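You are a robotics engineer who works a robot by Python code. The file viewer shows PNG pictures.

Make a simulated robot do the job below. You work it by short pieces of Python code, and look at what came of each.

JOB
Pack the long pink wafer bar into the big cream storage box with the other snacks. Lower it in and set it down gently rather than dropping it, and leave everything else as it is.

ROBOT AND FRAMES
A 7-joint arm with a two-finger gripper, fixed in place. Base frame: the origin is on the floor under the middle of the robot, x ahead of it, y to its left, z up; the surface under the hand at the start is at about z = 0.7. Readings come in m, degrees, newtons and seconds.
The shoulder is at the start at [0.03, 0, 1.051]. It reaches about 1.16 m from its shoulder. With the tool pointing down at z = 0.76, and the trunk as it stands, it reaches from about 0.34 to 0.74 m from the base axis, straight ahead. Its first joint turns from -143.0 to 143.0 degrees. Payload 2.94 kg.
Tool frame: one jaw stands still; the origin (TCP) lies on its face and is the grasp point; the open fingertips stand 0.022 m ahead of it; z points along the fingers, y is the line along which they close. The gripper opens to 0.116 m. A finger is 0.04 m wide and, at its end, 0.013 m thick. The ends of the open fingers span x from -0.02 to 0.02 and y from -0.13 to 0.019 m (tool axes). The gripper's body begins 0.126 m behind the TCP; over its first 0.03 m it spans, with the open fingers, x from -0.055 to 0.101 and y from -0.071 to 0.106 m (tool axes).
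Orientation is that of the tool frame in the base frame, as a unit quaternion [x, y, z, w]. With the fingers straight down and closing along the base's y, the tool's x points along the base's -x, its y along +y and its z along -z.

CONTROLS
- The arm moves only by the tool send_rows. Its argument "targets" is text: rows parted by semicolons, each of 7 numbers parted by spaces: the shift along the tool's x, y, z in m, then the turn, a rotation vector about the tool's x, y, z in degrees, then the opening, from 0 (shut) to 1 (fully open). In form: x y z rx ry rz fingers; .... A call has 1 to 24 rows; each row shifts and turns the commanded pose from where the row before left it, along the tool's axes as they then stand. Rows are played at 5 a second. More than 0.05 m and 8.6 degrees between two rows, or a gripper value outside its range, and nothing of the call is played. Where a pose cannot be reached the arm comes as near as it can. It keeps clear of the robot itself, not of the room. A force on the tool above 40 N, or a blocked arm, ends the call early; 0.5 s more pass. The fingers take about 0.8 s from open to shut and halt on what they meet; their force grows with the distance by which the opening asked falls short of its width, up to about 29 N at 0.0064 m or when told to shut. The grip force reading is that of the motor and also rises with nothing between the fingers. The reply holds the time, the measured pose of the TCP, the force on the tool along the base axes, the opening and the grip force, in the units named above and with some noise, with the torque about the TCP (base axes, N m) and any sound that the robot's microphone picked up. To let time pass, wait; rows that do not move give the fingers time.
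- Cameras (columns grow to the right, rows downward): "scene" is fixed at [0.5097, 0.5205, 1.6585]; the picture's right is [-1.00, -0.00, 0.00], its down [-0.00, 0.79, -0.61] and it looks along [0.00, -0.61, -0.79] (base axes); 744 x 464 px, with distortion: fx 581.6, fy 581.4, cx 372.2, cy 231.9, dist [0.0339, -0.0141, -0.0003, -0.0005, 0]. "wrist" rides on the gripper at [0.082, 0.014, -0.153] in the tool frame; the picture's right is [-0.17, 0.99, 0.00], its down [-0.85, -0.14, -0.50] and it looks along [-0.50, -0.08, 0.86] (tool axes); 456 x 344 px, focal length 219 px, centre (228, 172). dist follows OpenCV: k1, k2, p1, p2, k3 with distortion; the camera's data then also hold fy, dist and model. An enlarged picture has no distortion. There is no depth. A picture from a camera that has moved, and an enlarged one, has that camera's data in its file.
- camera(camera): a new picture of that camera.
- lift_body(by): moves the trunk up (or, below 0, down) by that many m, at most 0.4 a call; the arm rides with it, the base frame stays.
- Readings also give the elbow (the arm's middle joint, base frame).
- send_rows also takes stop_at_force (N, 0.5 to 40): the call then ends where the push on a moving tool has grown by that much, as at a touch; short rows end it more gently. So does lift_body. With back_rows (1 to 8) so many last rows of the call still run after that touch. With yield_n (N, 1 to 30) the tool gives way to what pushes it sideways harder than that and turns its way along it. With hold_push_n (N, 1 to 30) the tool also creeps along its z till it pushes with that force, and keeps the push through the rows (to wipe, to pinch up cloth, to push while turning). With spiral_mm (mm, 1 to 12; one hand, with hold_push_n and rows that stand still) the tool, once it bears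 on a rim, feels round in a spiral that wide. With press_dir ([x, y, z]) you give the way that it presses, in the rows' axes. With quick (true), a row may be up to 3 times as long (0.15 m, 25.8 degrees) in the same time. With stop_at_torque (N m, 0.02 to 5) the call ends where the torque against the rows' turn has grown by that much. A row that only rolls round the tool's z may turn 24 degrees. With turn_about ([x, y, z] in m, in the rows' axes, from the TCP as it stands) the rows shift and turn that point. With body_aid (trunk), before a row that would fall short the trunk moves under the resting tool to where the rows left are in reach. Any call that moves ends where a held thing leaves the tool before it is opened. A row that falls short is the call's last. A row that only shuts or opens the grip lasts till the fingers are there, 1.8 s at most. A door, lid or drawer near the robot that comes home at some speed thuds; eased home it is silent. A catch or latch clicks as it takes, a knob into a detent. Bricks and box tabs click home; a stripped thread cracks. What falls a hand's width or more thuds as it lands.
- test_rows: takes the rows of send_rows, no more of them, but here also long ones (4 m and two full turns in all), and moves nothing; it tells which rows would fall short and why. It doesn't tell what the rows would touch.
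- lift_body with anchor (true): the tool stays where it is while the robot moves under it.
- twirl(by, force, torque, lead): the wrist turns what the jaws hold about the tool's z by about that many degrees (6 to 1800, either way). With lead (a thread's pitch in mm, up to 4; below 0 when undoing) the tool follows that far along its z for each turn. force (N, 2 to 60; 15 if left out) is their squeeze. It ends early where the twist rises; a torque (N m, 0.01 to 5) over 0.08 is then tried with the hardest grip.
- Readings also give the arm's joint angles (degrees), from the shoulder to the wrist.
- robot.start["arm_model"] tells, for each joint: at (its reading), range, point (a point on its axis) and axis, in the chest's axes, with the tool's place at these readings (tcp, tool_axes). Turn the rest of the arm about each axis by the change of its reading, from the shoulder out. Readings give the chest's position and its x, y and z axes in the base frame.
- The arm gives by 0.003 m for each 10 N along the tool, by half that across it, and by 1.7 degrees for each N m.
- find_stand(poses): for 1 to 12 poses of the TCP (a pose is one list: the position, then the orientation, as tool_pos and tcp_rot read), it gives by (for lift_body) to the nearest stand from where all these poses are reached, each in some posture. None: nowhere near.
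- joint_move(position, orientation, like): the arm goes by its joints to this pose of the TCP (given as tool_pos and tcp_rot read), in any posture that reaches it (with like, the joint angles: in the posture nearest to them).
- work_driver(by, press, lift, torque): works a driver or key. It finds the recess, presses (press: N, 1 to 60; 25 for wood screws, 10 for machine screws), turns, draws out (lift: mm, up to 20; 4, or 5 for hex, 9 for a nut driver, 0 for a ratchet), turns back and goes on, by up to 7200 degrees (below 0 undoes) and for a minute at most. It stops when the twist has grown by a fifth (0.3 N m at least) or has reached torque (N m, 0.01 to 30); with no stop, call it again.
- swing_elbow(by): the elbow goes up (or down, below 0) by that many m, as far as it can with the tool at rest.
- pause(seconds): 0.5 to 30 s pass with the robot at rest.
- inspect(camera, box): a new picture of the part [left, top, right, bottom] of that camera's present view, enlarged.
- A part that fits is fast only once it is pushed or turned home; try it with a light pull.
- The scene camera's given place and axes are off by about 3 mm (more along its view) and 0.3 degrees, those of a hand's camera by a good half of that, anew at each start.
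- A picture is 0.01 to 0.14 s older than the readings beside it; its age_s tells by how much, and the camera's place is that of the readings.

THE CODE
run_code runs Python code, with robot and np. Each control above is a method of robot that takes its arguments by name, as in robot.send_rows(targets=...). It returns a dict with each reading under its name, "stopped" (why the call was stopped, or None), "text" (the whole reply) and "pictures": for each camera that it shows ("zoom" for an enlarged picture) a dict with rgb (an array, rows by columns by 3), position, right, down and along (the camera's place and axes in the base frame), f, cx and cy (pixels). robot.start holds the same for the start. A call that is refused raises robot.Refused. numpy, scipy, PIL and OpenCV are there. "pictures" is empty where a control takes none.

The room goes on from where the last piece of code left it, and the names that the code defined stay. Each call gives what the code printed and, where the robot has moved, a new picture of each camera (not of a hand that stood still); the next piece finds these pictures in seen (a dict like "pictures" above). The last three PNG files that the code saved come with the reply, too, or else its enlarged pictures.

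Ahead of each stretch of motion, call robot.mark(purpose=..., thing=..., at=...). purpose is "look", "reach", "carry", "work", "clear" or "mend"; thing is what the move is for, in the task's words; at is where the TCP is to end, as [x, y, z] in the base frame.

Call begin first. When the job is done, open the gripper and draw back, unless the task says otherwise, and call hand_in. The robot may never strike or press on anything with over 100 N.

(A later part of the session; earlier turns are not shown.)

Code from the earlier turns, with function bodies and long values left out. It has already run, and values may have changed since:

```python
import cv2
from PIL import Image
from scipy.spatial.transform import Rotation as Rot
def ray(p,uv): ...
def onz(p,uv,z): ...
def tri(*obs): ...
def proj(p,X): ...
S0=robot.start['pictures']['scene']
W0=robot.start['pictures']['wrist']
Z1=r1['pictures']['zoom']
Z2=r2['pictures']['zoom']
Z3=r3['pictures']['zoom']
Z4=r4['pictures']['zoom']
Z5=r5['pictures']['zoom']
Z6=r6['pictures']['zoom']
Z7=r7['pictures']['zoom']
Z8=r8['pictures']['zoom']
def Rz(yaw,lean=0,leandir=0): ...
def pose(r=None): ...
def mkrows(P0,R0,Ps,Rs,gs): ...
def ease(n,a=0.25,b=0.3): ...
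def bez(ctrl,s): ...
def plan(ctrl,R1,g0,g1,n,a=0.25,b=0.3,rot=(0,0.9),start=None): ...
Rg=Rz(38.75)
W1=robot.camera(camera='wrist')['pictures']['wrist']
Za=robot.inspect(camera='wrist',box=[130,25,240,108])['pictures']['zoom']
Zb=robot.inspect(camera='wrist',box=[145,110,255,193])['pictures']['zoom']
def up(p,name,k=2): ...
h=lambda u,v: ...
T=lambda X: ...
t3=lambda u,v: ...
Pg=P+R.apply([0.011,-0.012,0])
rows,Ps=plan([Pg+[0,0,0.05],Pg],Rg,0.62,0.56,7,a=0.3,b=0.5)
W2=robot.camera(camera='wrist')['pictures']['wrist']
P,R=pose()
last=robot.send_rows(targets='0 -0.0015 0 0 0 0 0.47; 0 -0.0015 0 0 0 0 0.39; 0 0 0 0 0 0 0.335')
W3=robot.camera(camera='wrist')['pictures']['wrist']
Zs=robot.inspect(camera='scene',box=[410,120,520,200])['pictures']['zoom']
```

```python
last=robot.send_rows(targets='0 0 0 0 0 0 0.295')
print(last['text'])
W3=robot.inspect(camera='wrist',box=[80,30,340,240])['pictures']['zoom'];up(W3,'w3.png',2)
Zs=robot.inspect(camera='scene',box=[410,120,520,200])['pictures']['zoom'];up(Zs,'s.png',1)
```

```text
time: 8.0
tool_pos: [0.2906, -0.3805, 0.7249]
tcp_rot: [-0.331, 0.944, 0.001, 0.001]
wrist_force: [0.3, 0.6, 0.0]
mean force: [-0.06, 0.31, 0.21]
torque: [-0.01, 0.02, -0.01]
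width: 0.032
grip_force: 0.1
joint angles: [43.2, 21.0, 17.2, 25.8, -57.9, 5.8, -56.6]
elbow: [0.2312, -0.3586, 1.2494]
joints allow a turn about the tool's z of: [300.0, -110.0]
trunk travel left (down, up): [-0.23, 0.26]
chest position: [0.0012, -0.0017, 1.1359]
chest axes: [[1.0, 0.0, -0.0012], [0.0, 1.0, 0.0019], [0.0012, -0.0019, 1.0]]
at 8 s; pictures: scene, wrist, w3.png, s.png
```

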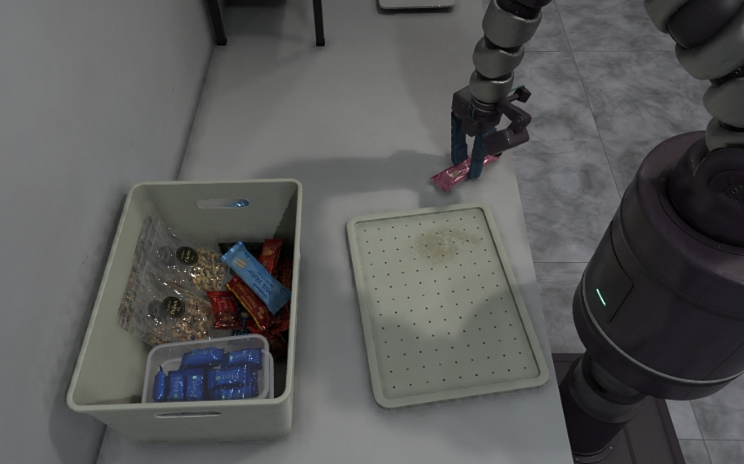

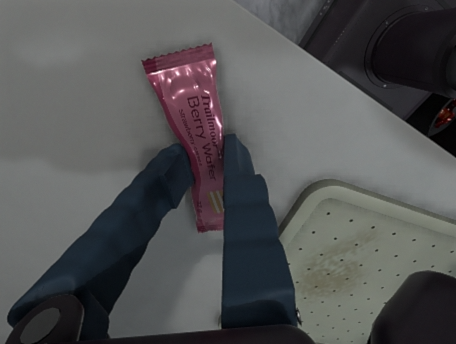

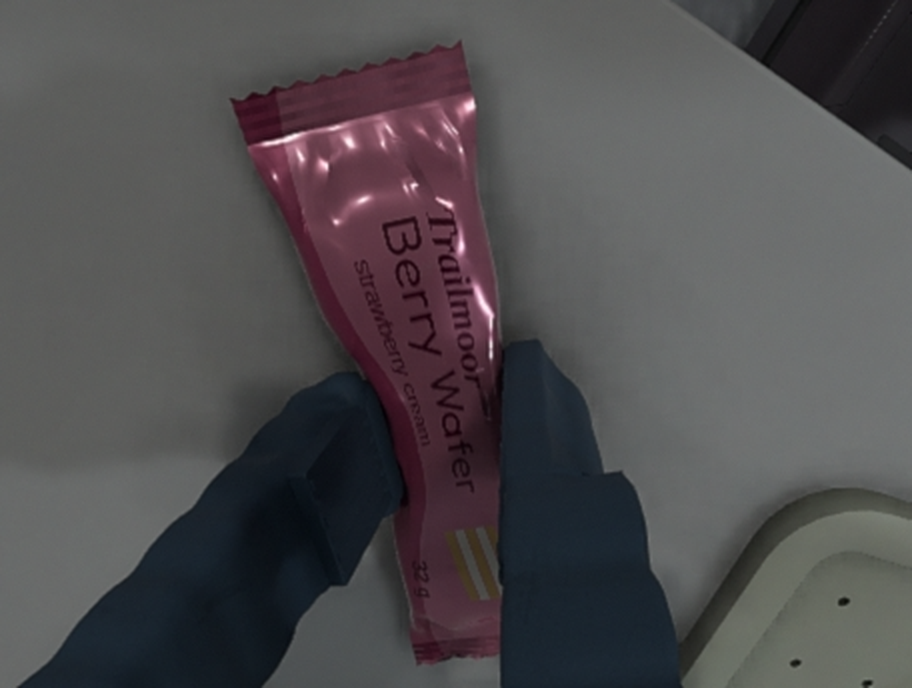

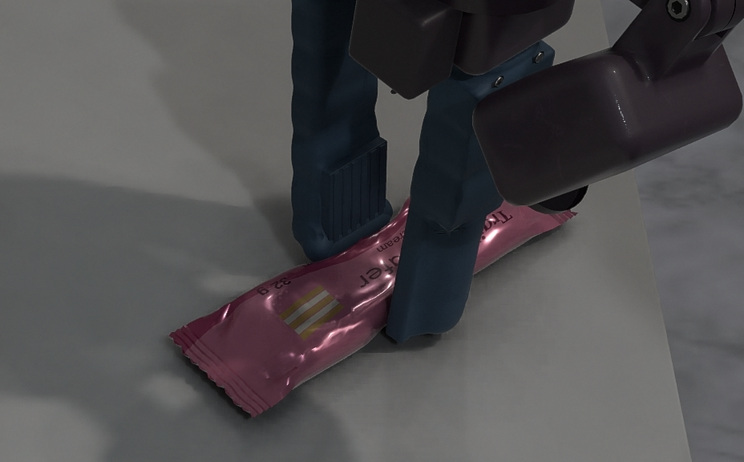

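```python
g=0.235
last=robot.send_rows(targets='0 0 0 0 0 0 %.3f'%g)
print(last['text'])
W3=robot.inspect(camera='wrist',box=[80,30,340,240])['pictures']['zoom'];up(W3,'w3.png',2)
Zs=robot.inspect(camera='scene',box=[410,120,520,200])['pictures']['zoom'];up(Zs,'s.png',1)
```

```text
time: 8.6
tool_pos: [0.2907, -0.3806, 0.7246]
tcp_rot: [-0.331, 0.944, 0.001, 0.0]
wrist_force: [0.7, -0.2, 0.5]
mean force: [-0.2, -0.24, 0.38]
torque: [-0.03, -0.02, 0.02]
width: 0.0257
grip_force: 1.5
joint angles: [42.7, 21.0, 17.5, 25.7, -57.6, 6.0, -57.1]
elbow: [0.2326, -0.3622, 1.2499]
joints allow a turn about the tool's z of: [300.0, -110.0]
trunk travel left (down, up): [-0.23, 0.26]
chest position: [0.0011, -0.0017, 1.1359]
chest axes: [[1.0, 0.0, -0.0012], [0.0, 1.0, 0.0018], [0.0012, -0.0018, 1.0]]
at 9 s; pictures: scene, wrist, w3.png, s.png
```

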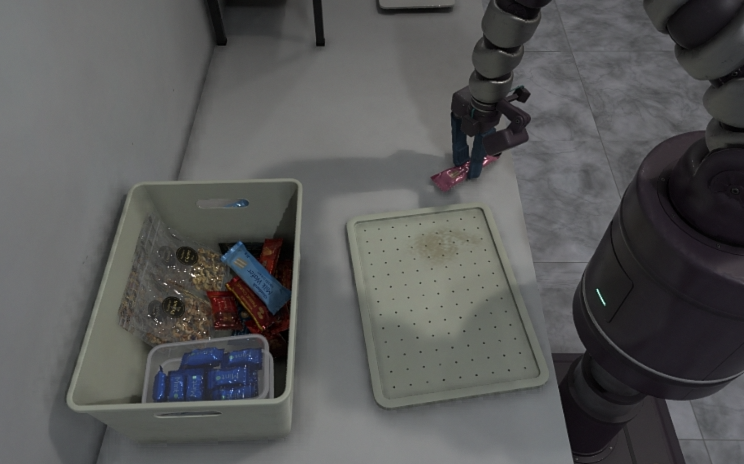

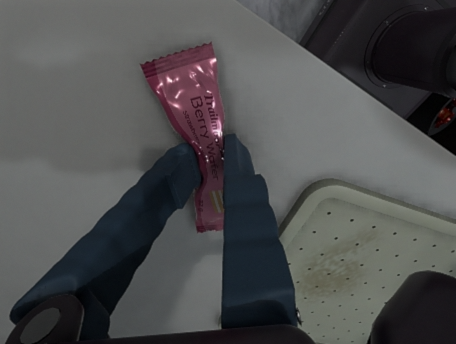

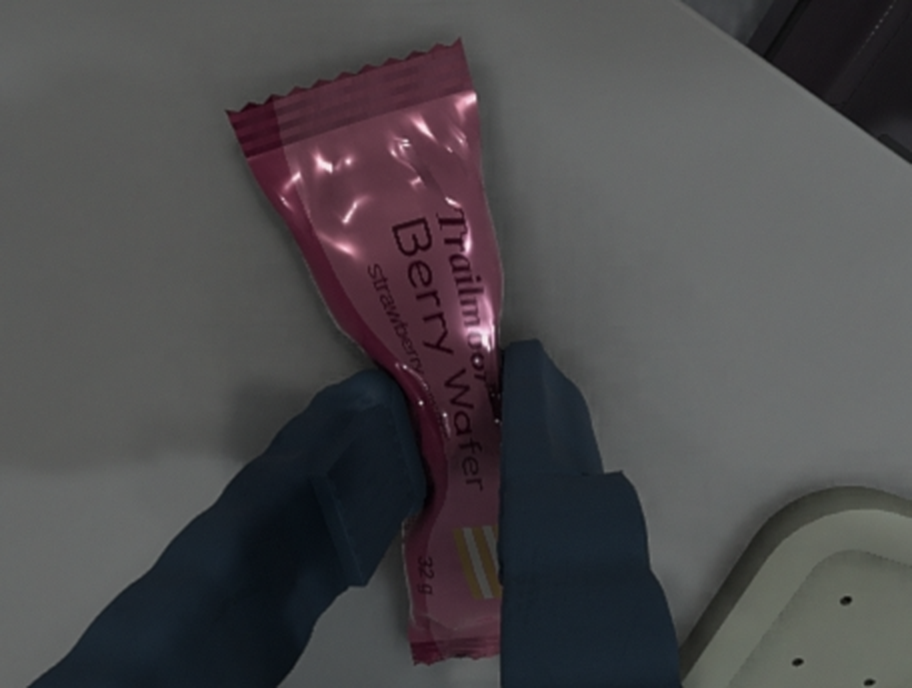

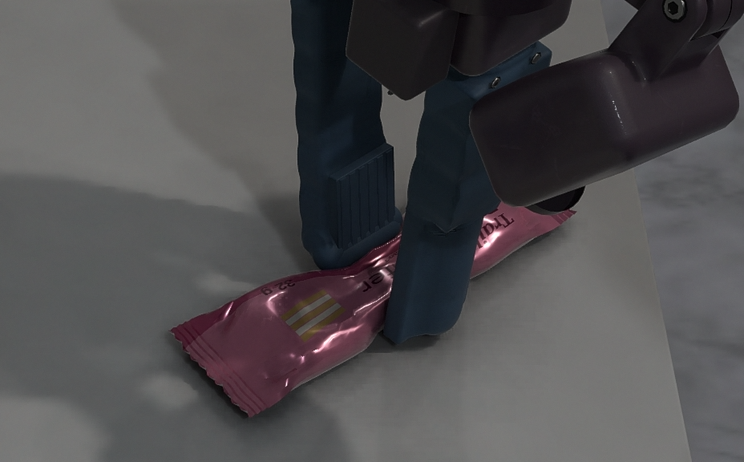

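```python
from scipy.optimize import least_squares
M=[[(Z8,a),(Z7,b)] for a,b in [((141,150),(252,275)),((200,143),(235,242)),((258,135),(216,206)),((315,128),(197,169)),((373,121),(176,129)),((430,115),(154,87)),((150,196),(282,265)),((177,342),(373,231))]]
M+=[[(Z8,(487,108)),(Z7,(131,42)),(W1,t3(824,597)),(W2,t3(893,749))],[(Z8,(600,94)),(W1,t3(882,500)),(W2,t3(975,642))],[(Z8,(543,101)),(W1,t3(852,551)),(W2,t3(932,698))],[(Z8,(614,138)),(W1,t3(936,519)),(W2,t3(1043,662))]]
nl=len(M)
M+=[[(Za,h(166,162)),(Z1,h(962,211)),(W2,t3(397,187))],[(Za,h(568,83)),(Z1,h(1141,351)),(W2,t3(608,146))],[(Zb,h(392,617)),(Z1,h(331,600)),(Z3,(234,196))],[(Zb,h(568,433)),(Z1,h(596,603)),(Z3,(173,70))],[(Zb,h(412,304)),(Z1,h(621,496)),(Z3,(108,62))],
[(Z6,(462,97)),(Z5,(156,137))],[(Z6,(403,150)),(Z5,(199,153))],[(Z6,(463,163)),(Z5,(212,122))],[(Z6,(300,141)),(Z5,(233,221))]]
def corr(p,x):
    q=dict(p);B=np.array([p['right'],p['down'],p['along']]).T
    sc=abs(p['position'][2]-1.6585)<1e-3 and abs(p['position'][1]-0.5205)<1e-3
    v=x[:6] if sc else x[6:12]
    B2=B@Rot.from_rotvec(v[3:]).as_matrix()
    q['position']=np.array(p['position'])+B@v[:3];q['right'],q['down'],q['along']=B2.T
    return q
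X0=np.array([tri(*m)[0] for m in M])
sig=np.r_[.003,.003,.005,[np.radians(.3)]*3,.0018,.0018,.003,[np.radians(.2)]*3]
def res(x):
    X=x[12:].reshape(-1,3);r=list(x[:12]/sig)
    for m,Xi in zip(M,X):
        for p,uv in m:
            sc=p['position'][2]>1.6
            r+=list((proj(corr(p,x),Xi)-uv)/p['f']/(0.0005 if sc else 0.002))
    r+=list((X[:nl,2]-X[:nl,2].mean())/0.0005)
    return np.array(r)
sol=least_squares(res,np.r_[np.zeros(12),X0.ravel()]);xc=sol.x[:12]
print(sol.cost,(xc/sig).round(2));print(sol.x[12:].reshape(-1,3).round(4))
ctri=lambda *o:tri(*[(corr(p,xc),uv) for p,uv in o])
print('rim',ctri((S0,(299,181)),(W0,(146,172))),ctri((S0,(132,184)),(W0,(186,264))),ctri((S0,(69,406)),(W0,(347,245))),ctri((S0,(290,401)),(W0,(355,134))))
Z6c=corr(Z6,xc)
for nm,uv in dict(milk_near=(595,290),peanut_far=(440,218),peanut_near=(550,355),choco=(415,310),prawn=(259,298),prawn_low=(370,340),cheese_low=(420,200)).items():
    print(nm,[onz(Z6c,uv,z).round(3) for z in (0.73,0.76,0.79)])
Zp=robot.inspect(camera='scene',box=[165,235,305,350])['pictures']['zoom'];up(Zp,'p.png',2);up(Z4,'z4.png',3);up(Z2,'z2.png',2)
```

```text
15.68197971189556 [ 0.34  0.28  0.54 -0.47 -0.03 -0.28  1.15 -1.1  -1.13 -1.13 -0.81 -0.65]
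[[ 0.5266 -0.2194  0.7023]
 [ 0.4977 -0.2238  0.7024]
 [ 0.4689 -0.2289  0.7024]
 [ 0.4405 -0.2333  0.7024]
 [ 0.4114 -0.238   0.7024]
 [ 0.3827 -0.2423  0.7024]
 [ 0.5221 -0.1909  0.7024]
 [ 0.5087 -0.1061  0.7024]
 [ 0.3542 -0.2467  0.7025]
 [ 0.2967 -0.2559  0.7024]
 [ 0.3256 -0.2512  0.7024]
 [ 0.2923 -0.2279  0.7023]
 [ 0.2531 -0.4733  0.7091]
 [ 0.222  -0.4343  0.7083]
 [ 0.3866 -0.3651  0.7091]
 [ 0.337  -0.3572  0.7174]
 [ 0.3297 -0.3869  0.7157]
 [ 0.7659 -0.1491  0.7573]
 [ 0.8015 -0.1203  0.7401]
 [ 0.7566 -0.0957  0.762 ]
 [ 0.8489 -0.0942  0.7865]]
rim (array([ 0.6396, -0.1745,  0.9005]), [0.001, 0.001]) (array([ 0.9352, -0.1754,  0.889 ]), [0.001, 0.001]) (array([0.9072, 0.2315, 0.9055]), [0.0, 0.0]) (array([0.6227, 0.2205, 0.8979]), [0.003, 0.003])
milk_near [array([ 0.674, -0.027,  0.73 ]), array([ 0.669, -0.009,  0.76 ]), array([0.663, 0.009, 0.79 ])]
peanut_far [array([ 0.774, -0.077,  0.73 ]), array([ 0.765, -0.058,  0.76 ]), array([ 0.757, -0.038,  0.79 ])]
peanut_near [array([0.696, 0.017, 0.73 ]), array([0.69 , 0.033, 0.76 ]), array([0.684, 0.05 , 0.79 ])]
choco [array([ 0.779, -0.012,  0.73 ]), array([0.77 , 0.005, 0.76 ]), array([0.761, 0.022, 0.79 ])]
prawn [array([ 0.873, -0.02 ,  0.73 ]), array([ 0.861, -0.003,  0.76 ]), array([0.849, 0.015, 0.79 ])]
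prawn_low [array([0.802, 0.008, 0.73 ]), array([0.792, 0.024, 0.76 ]), array([0.783, 0.041, 0.79 ])]
cheese_low [array([ 0.788, -0.09 ,  0.73 ]), array([ 0.779, -0.07 ,  0.76 ]), array([ 0.77, -0.05,  0.79])]
at 9 s; pictures: p.png, z4.png, z2.png
```

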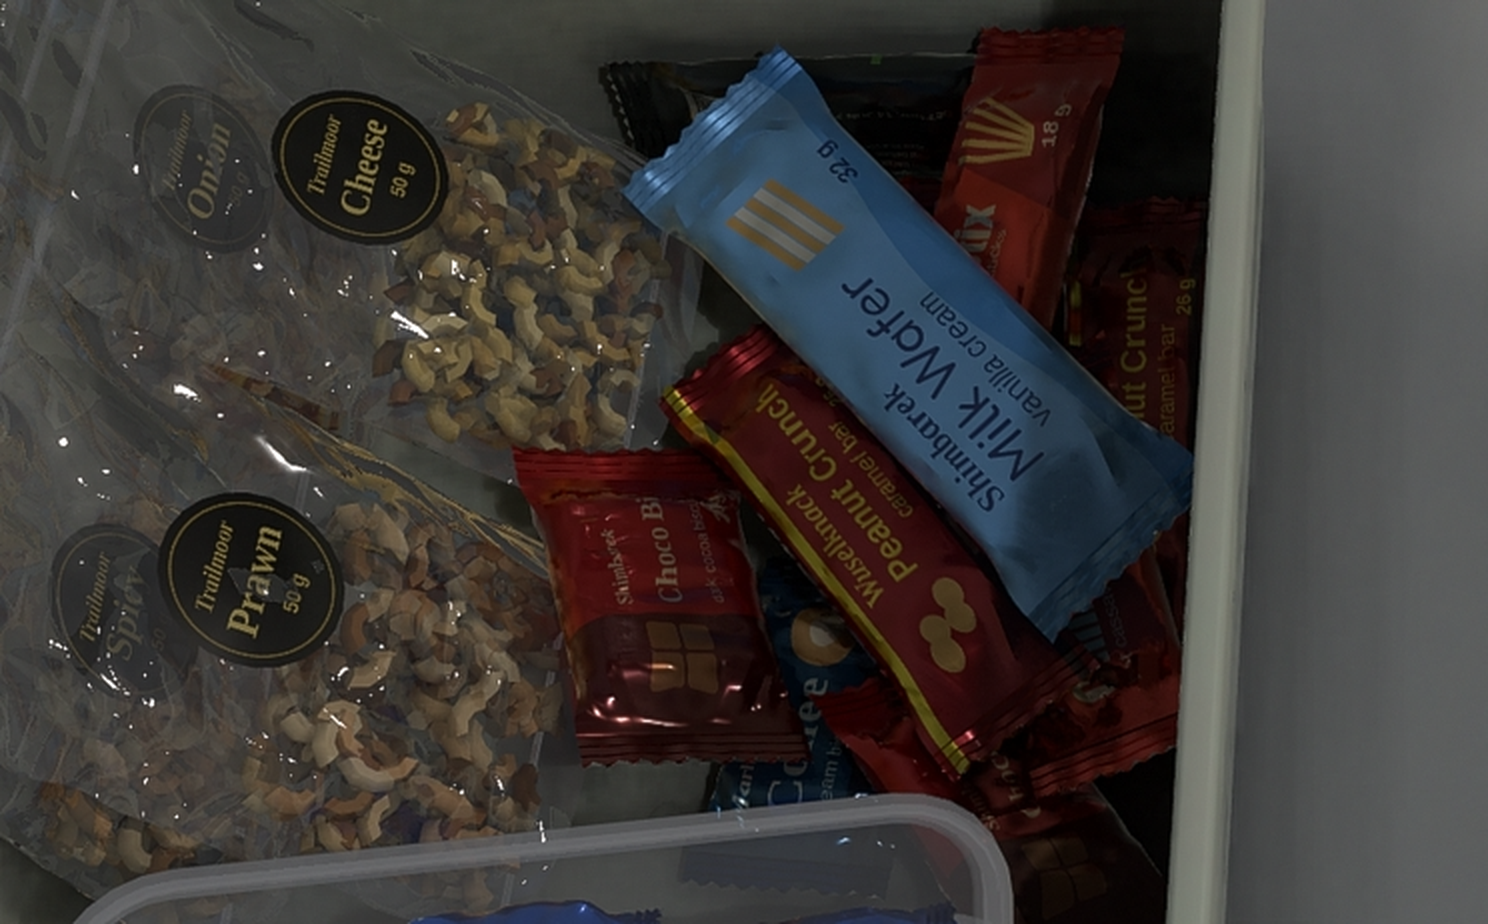

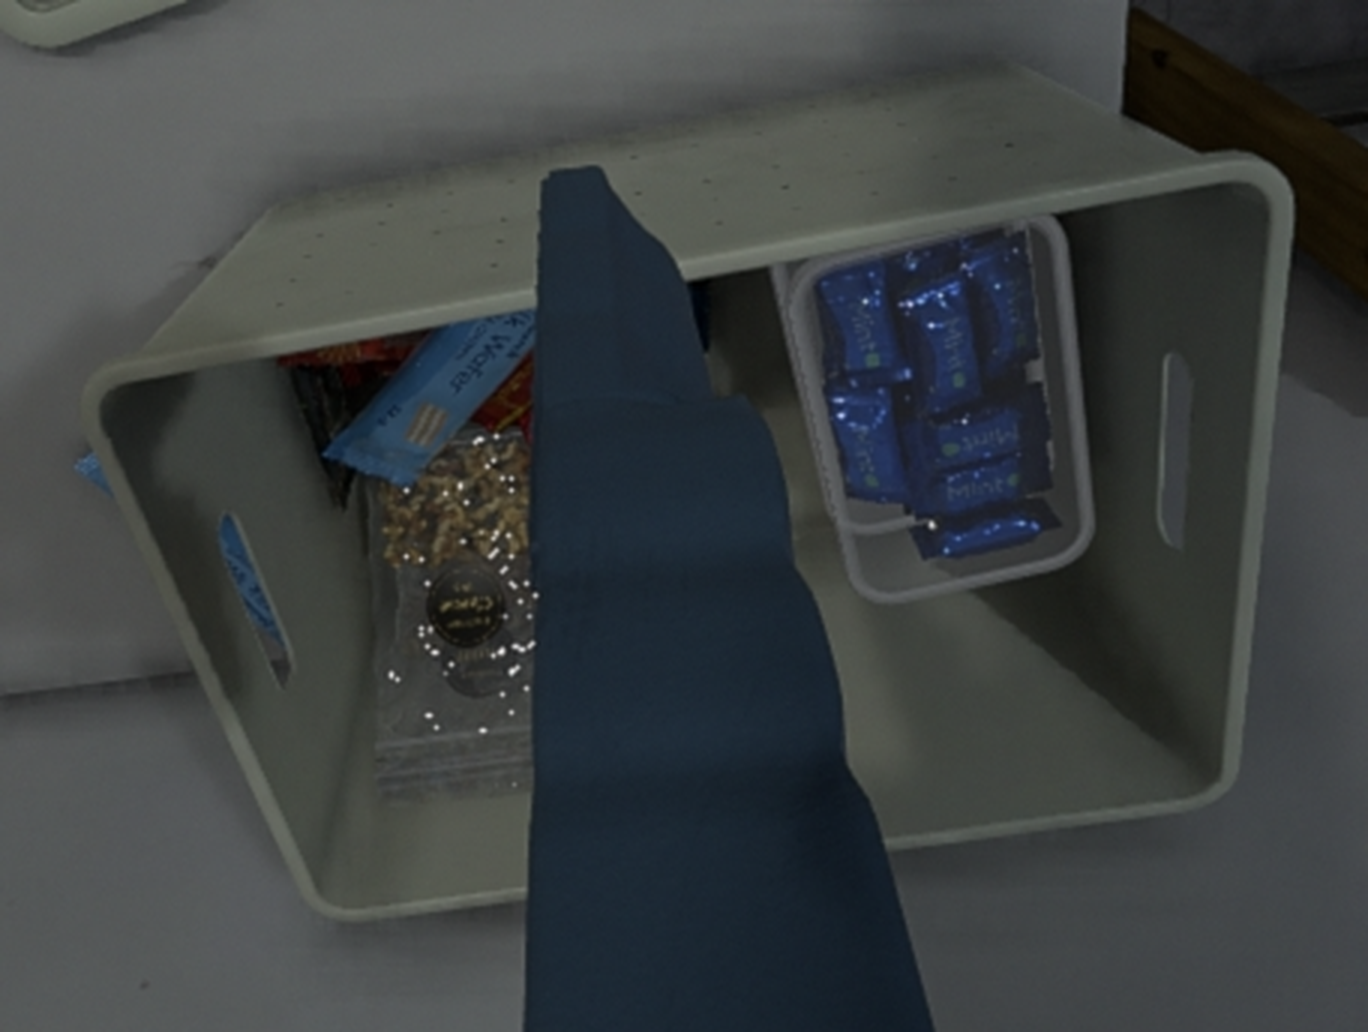

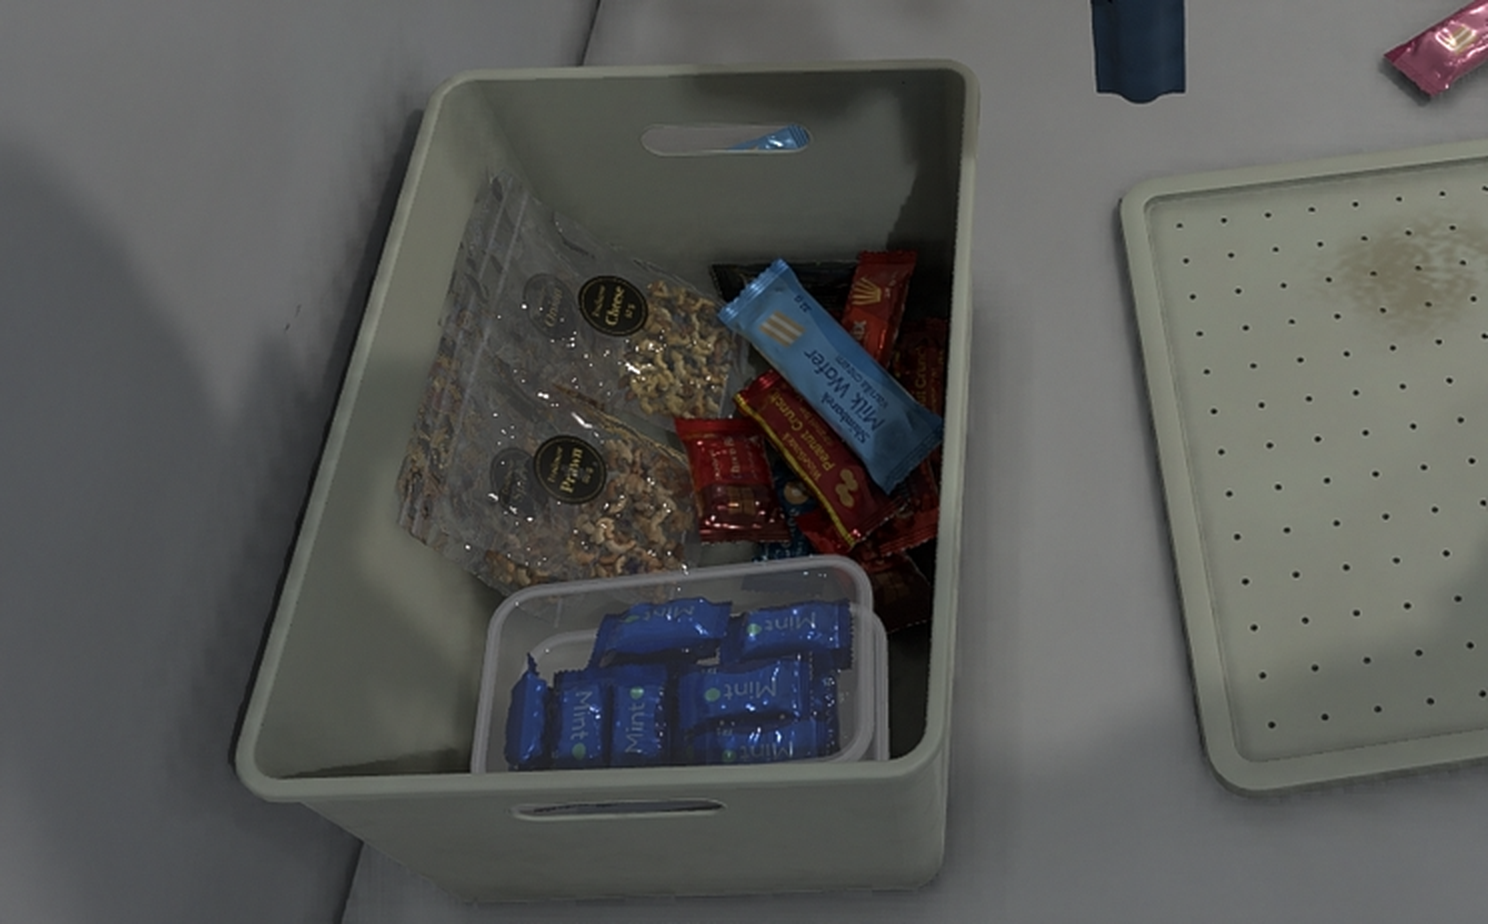

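```python
P,R=pose()
for lean in (0,5,8):
    Rp=Rz(-55,lean,0)
    Ps=[P+[0,0,0.15],np.array([0.55,-0.2,1.02]),np.array([0.775,-0.003,0.96]),np.array([0.787,-0.003,0.86]),np.array([0.787,-0.003,0.76])]
    print(lean,robot.test_rows(targets=mkrows(P,R,Ps,[R,Rz(-10,lean/2),Rp,Rp,Rp],[g]*5))['text'])
robot.mark(purpose='carry',thing='long pink wafer bar',at=[0.787,-0.003,0.775])
last=robot.send_rows(targets='; '.join('0 0 %.4f 0 0 0 %.3f'%(-d,g) for d in (0.005,0.011,0.014,0.01)))
print(last['text'])
W4=robot.inspect(camera='wrist',box=[80,30,340,240])['pictures']['zoom'];up(W4,'w3.png',2)
Zs=robot.inspect(camera='scene',box=[410,120,520,200])['pictures']['zoom'];up(Zs,'s.png',1)
```

```text
0 would fall short: row 3, 4, 5 (row 3: the arm can't take that pose from this posture; short by 0.027 m and 4.0 degrees; no clear posture reaches the last pose from here; it does with the tool turned by [9.0, -12.0, 0.0] degrees about the base axes; with body_aid the robot looks for a place from which the rows are in reach)
5 would fall short: row 5 (row 5: the arm can't take that pose from this posture; short by 0.025 m and 0.0 degrees; the last pose is in reach with the trunk moved by -0.05 m; with body_aid the robot looks for a place from which the rows are in reach)
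8 every row is in reach
time: 10.1
tool_pos: [0.2902, -0.3815, 0.7657]
tcp_rot: [-0.33, 0.944, 0.001, 0.002]
wrist_force: [0.0, -0.5, -0.3]
torque: [0.03, -0.06, 0.0]
width: 0.0252
grip_force: 1.0
joint angles: [44.0, 18.8, 17.8, 26.6, -57.9, 7.4, -57.5]
elbow: [0.2151, -0.3545, 1.2839]
joints allow a turn about the tool's z of: [300.0, -110.0]
trunk travel left (down, up): [-0.23, 0.26]
chest position: [0.0011, -0.0017, 1.1359]
chest axes: [[1.0, 0.0, -0.0012], [0.0, 1.0, 0.0018], [0.0012, -0.0018, 1.0]]
at 11 s; pictures: scene, wrist, w3.png, s.png
```

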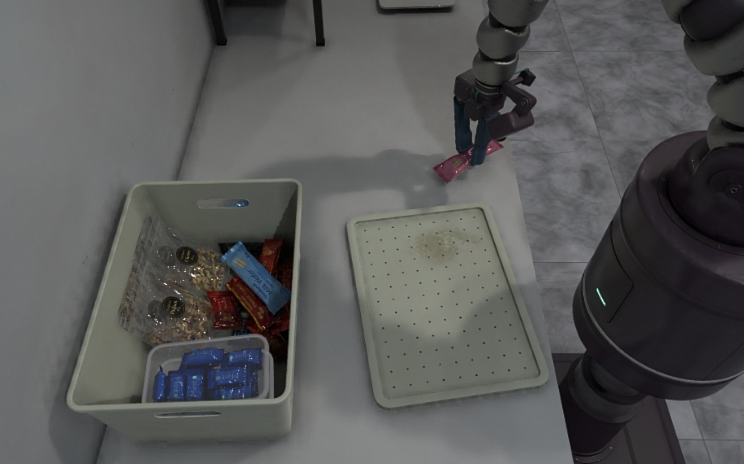

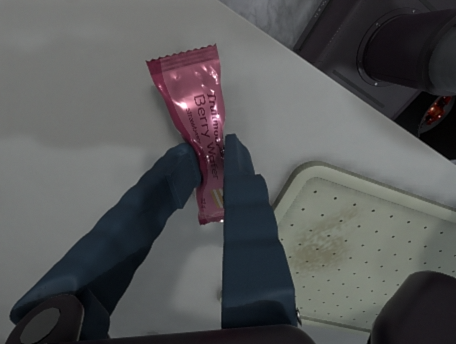

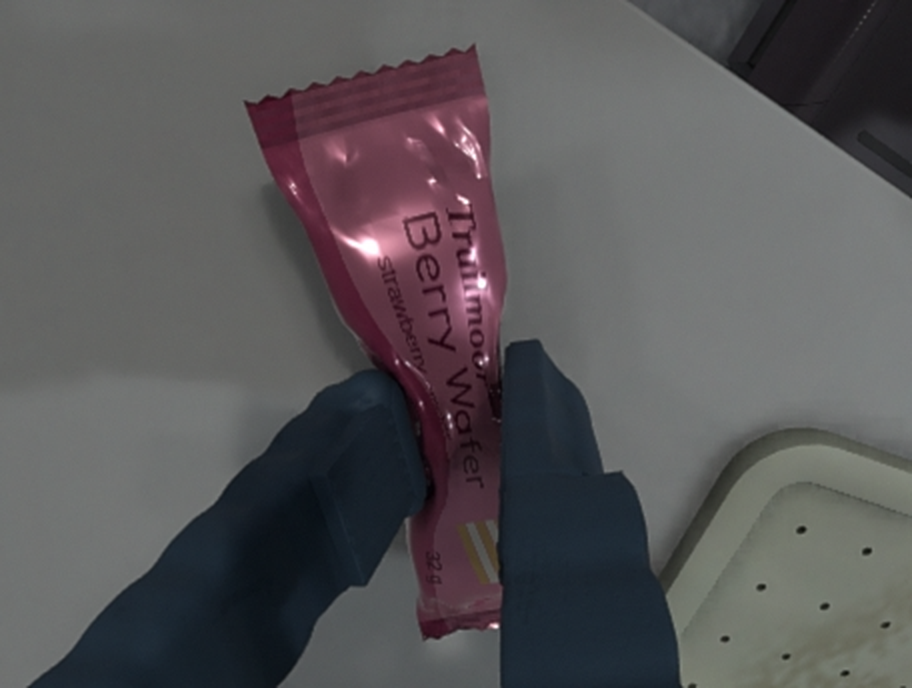

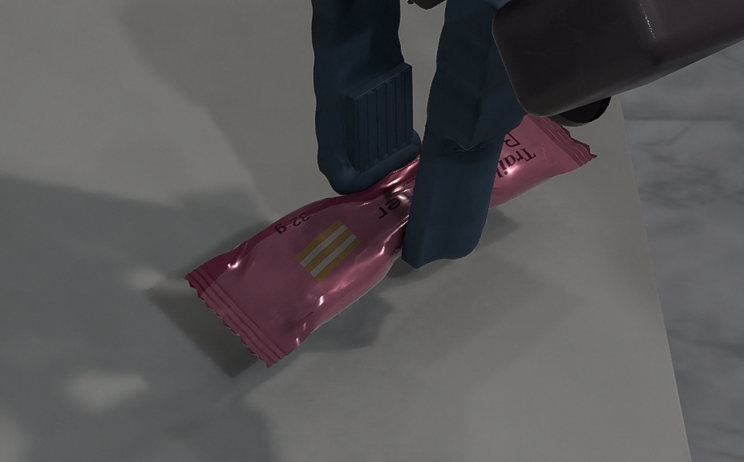

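```python
rr=robot.inspect(camera='wrist',box=[80,30,340,240]);W5=rr['pictures']['zoom'];print(rr['text'][:300])
a=cv2.cvtColor(W4['rgb'],cv2.COLOR_RGB2GRAY);b=cv2.cvtColor(W5['rgb'],cv2.COLOR_RGB2GRAY);a0=cv2.cvtColor(W3['rgb'],cv2.COLOR_RGB2GRAY)
pts=np.array([[123,51],[237,23],[210,118],[228,200],[234,232],[212,318]],np.float32)
print((cv2.calcOpticalFlowPyrLK(a,b,pts,None,winSize=(15,15))[0]-pts).round(1))
print((cv2.calcOpticalFlowPyrLK(a,a0,pts,None,winSize=(15,15))[0]-pts).round(1))
Zs2=robot.inspect(camera='scene',box=[425,125,515,190])['pictures']['zoom'];up(Zs2,'s.png',2)
Zw=robot.inspect(camera='wrist',box=[160,120,260,200])['pictures']['zoom'];up(Zw,'w3.png',2)
Rp=Rz(-55,9,0);Pa=np.array([0.775,-0.003,0.965])
P,R=pose()
rows,Ps=plan([P+[0.0,0,0.22],[0.58,-0.20,1.04],Pa+[-0.05,-0.03,0.055],Pa],Rp,g,g,24,a=0.25,b=0.3,rot=(0.03,0.95))
print(Ps.round(3));print(robot.test_rows(targets=rows)['text'])
```

```text
1.64 times; it has an f, cx and cy of its own
[[ 0.3 -0.6]
 [ 0.6 -0.3]
 [ 0.  -0.2]
 [-0.4  0.3]
 [-0.2  0.1]
 [-0.3 -0.1]]
[[ -9.9   3.6]
 [ -2.2  -8. ]
 [-61.9  -8. ]
 [ -1.5   0.6]
 [  1.7  11.1]
 [ -9.7  54.9]]
max step 0.0424 5.86
[[ 0.29  -0.381  0.769]
 [ 0.291 -0.381  0.78 ]
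 [ 0.293 -0.38   0.797]
 [ 0.298 -0.377  0.821]
 [ 0.309 -0.37   0.85 ]
 [ 0.327 -0.357  0.882]
 [ 0.353 -0.34   0.911]
 [ 0.381 -0.32   0.935]
 [ 0.412 -0.298  0.955]
 [ 0.444 -0.275  0.97 ]
 [ 0.476 -0.25   0.983]
 [ 0.509 -0.225  0.993]
 [ 0.542 -0.2    1.   ]
 [ 0.575 -0.173  1.005]
 [ 0.607 -0.146  1.008]
 [ 0.64  -0.119  1.009]
 [ 0.672 -0.091  1.007]
 [ 0.7   -0.066  1.002]
 [ 0.724 -0.045  0.996]
 [ 0.743 -0.028  0.988]
 [ 0.757 -0.016  0.98 ]
 [ 0.767 -0.008  0.972]
 [ 0.773 -0.004  0.967]
 [ 0.775 -0.003  0.965]]
every row is in reach
at 11 s; pictures: scene, wrist, s.png, w3.png
```

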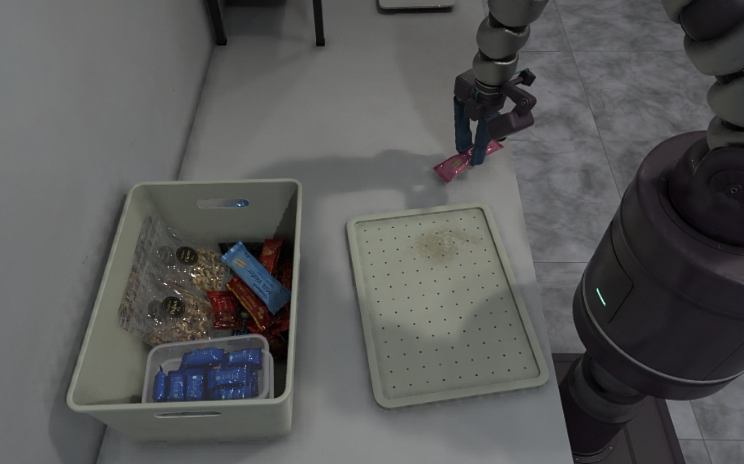

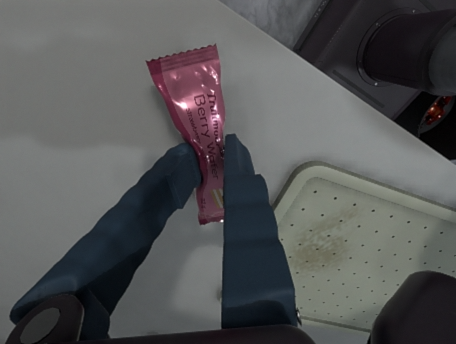

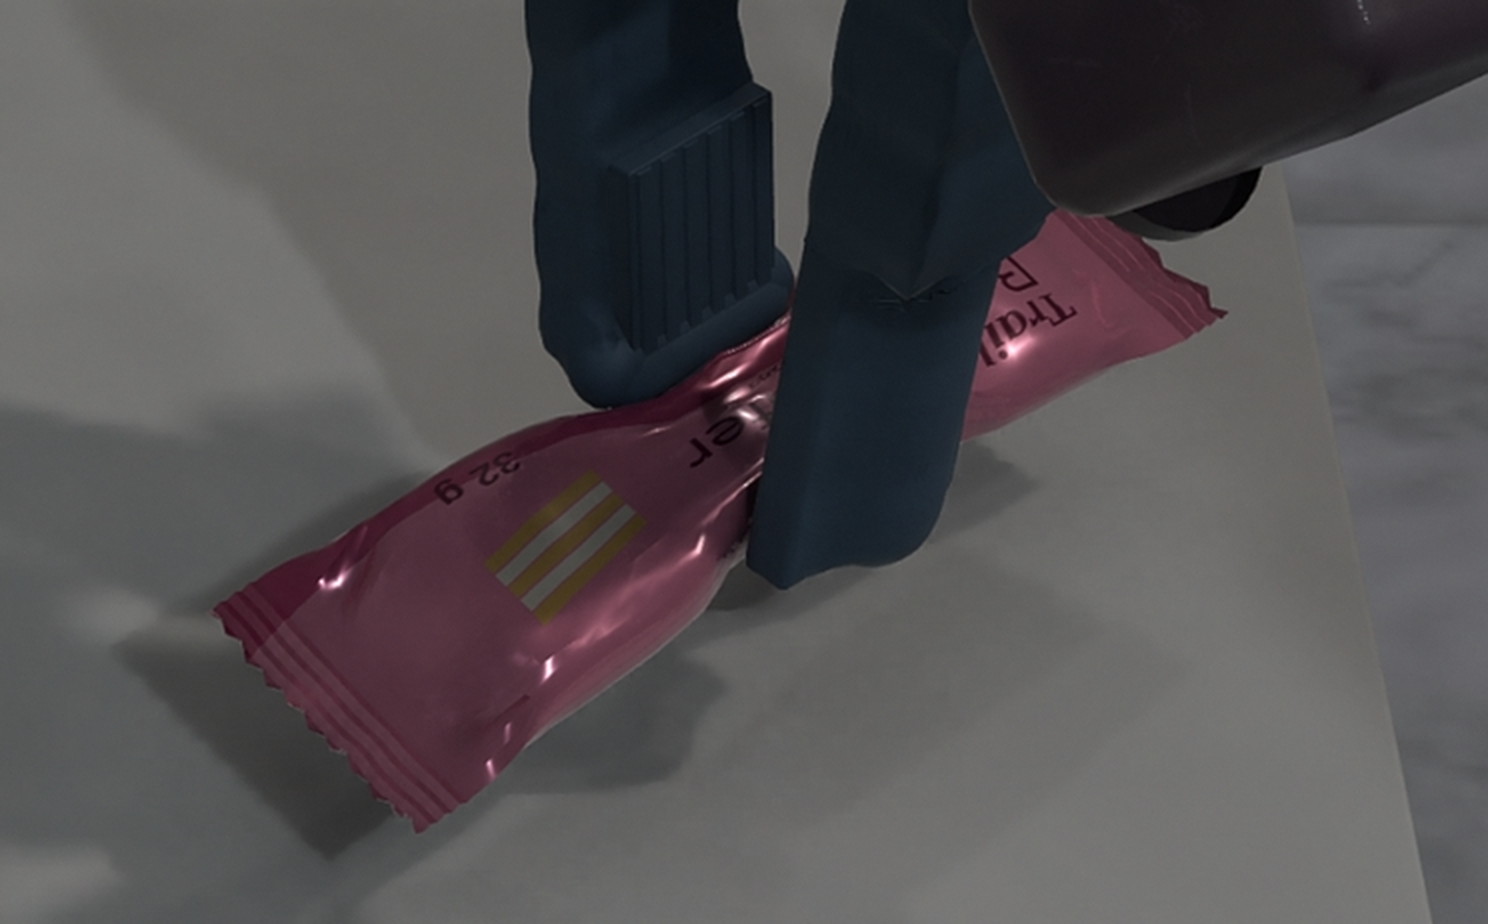

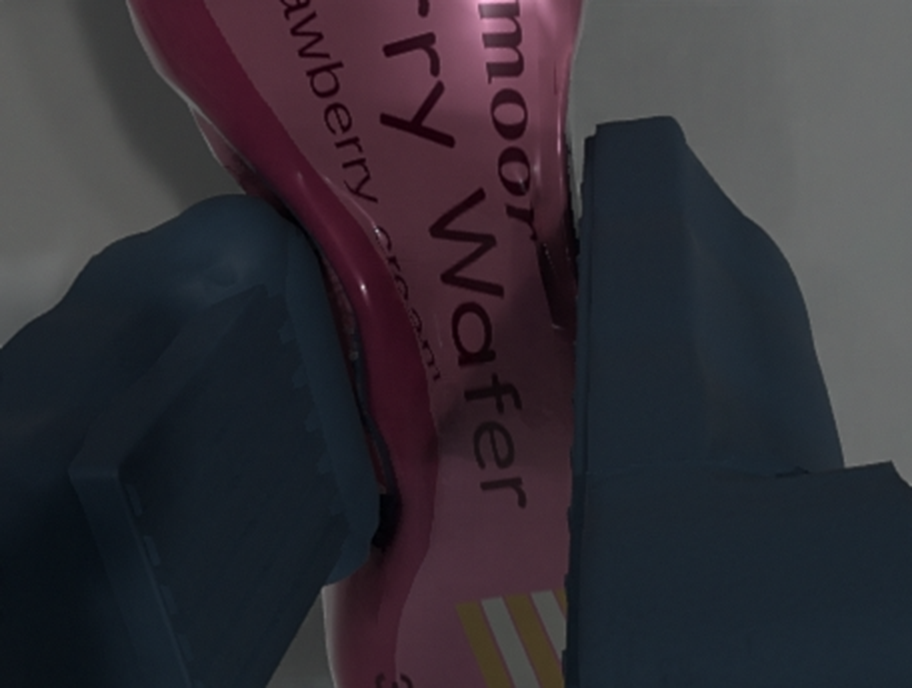

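```python
g=0.203
rows,Ps=plan([P+[0.0,0,0.22],[0.58,-0.20,1.04],Pa+[-0.05,-0.03,0.055],Pa],Rp,g,g,24,a=0.25,b=0.3,rot=(0.03,0.95))
last=robot.send_rows(targets=rows)
print(last['text'])
W6=robot.camera(camera='wrist')['pictures']['wrist']
Zw=robot.inspect(camera='wrist',box=[80,20,360,230])['pictures']['zoom'];up(Zw,'w3.png',3)
Zs3=robot.inspect(camera='scene',box=[40,100,340,400])['pictures']['zoom'];up(Zs3,'s.png',2)
```

```text
max step 0.0424 5.86
time: 16.4
tool_pos: [0.7734, -0.0012, 0.9627]
tcp_rot: [0.458, 0.886, 0.035, 0.069]
wrist_force: [0.1, -0.9, -0.4]
torque: [-0.03, 0.04, -0.01]
width: 0.0223
grip_force: 0.0
joint angles: [-4.5, 23.9, 3.2, 6.0, -1.8, 25.0, 53.3]
elbow: [0.5043, 0.002, 1.3316]
joints allow a turn about the tool's z of: [120.0, -230.0]
trunk travel left (down, up): [-0.23, 0.26]
chest position: [0.0024, -0.0017, 1.1358]
chest axes: [[1.0, 0.0, -0.0025], [0.0, 1.0, 0.0], [0.0025, 0.0, 1.0]]
at 17 s; pictures: scene, wrist, w3.png, s.png
```

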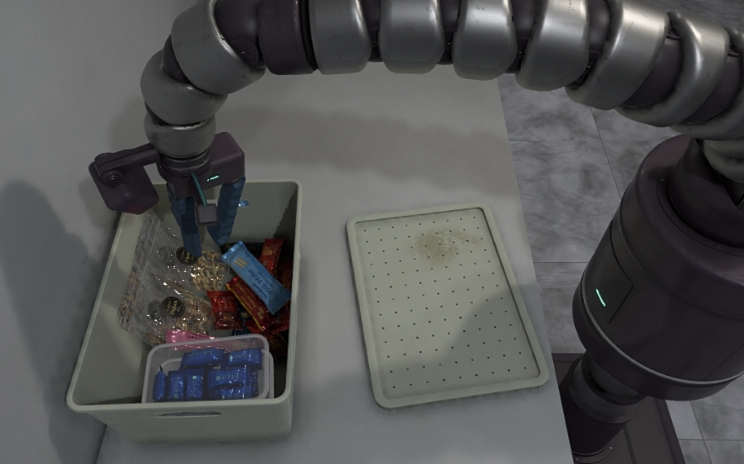

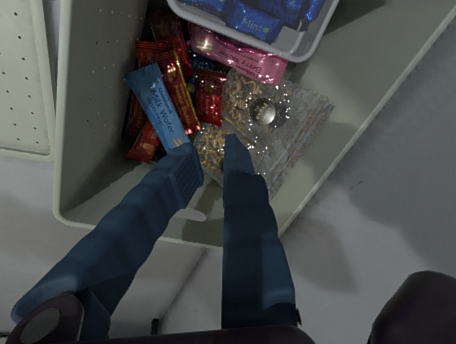

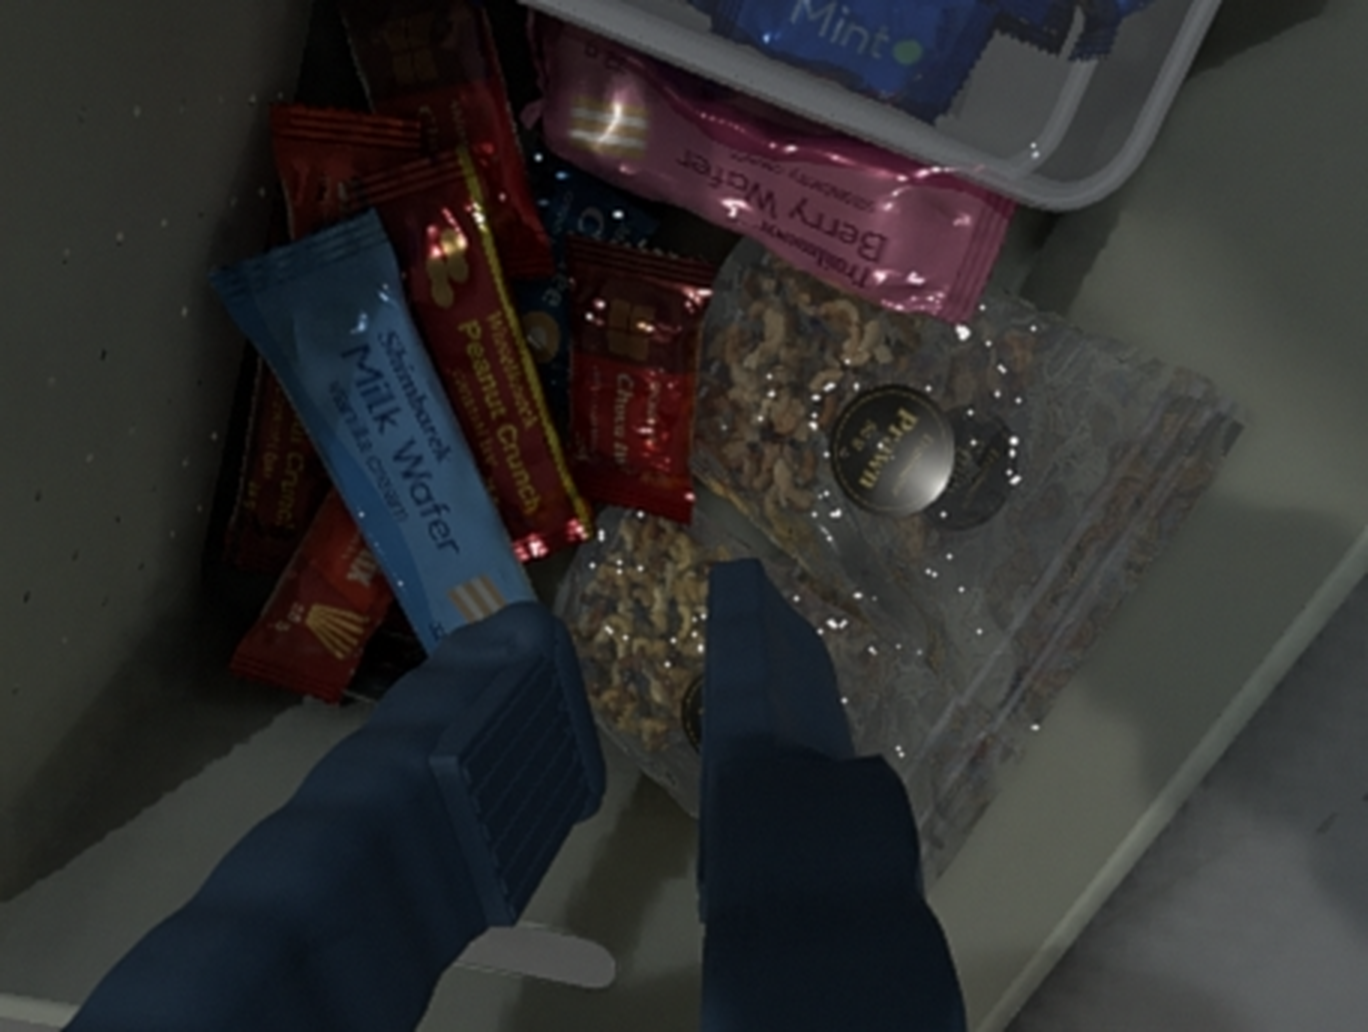

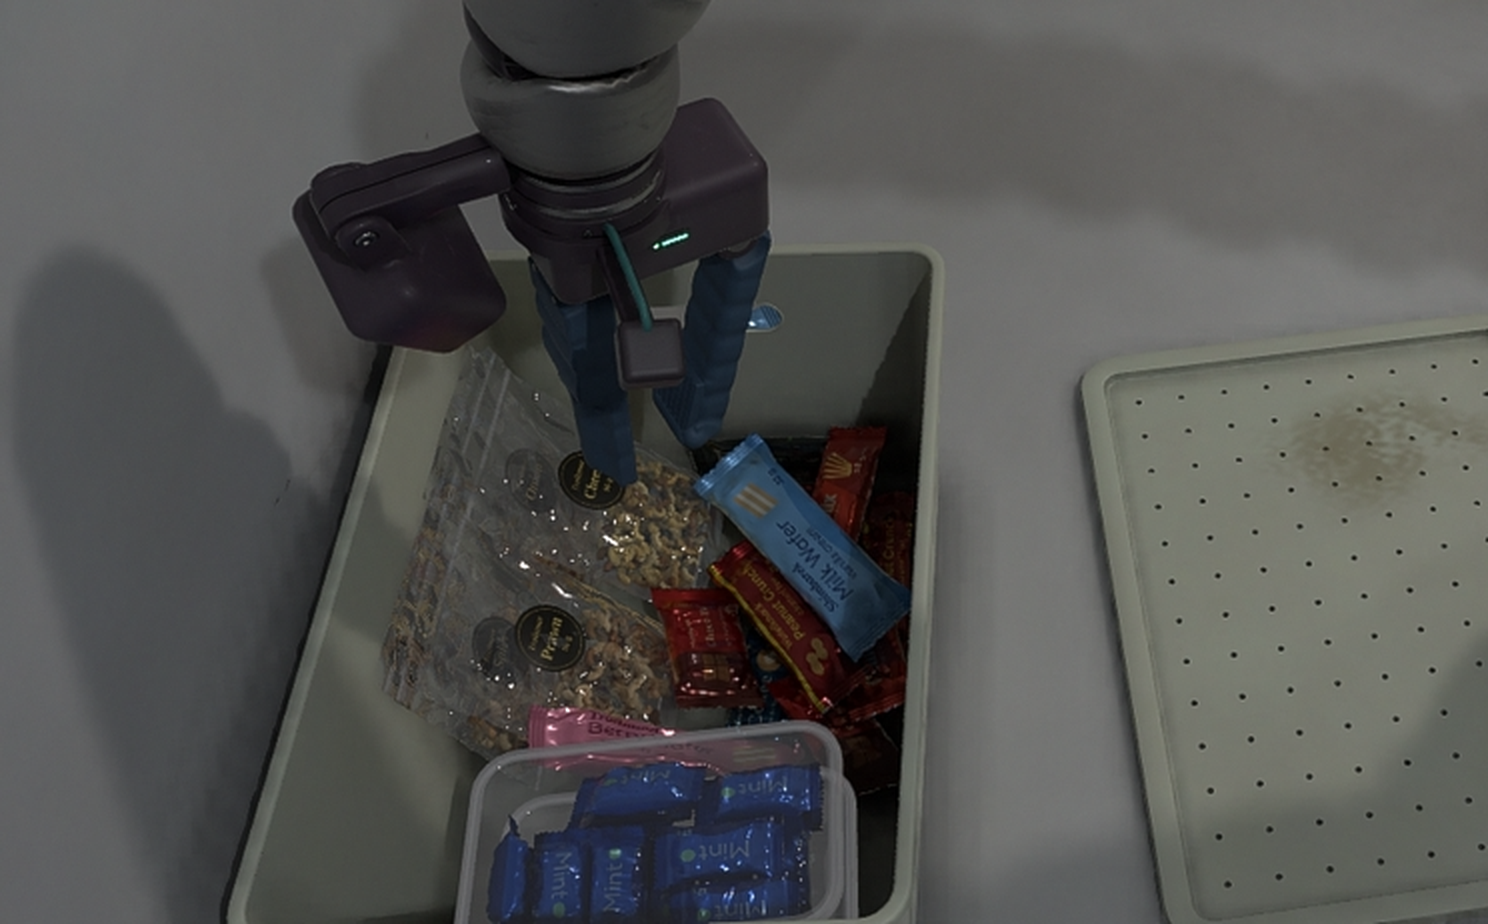

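```python
print(last['stopped'])
Zd=robot.inspect(camera='wrist',box=[165,0,315,113])['pictures']['zoom'];up(Zd,'d.png',3)
Ze=robot.inspect(camera='scene',box=[140,290,290,383])['pictures']['zoom'];up(Ze,'e.png',2)
Zp2=robot.inspect(camera='scene',box=[50,160,330,450])['pictures']['zoom']
Image.fromarray(np.vstack([Z2['rgb'][150:,100:520],Zp2['rgb'][150:,100:520]])).resize((840,1248)).save('cmp.png')
```

```text
None
at 17 s; pictures: d.png, e.png, cmp.png
```

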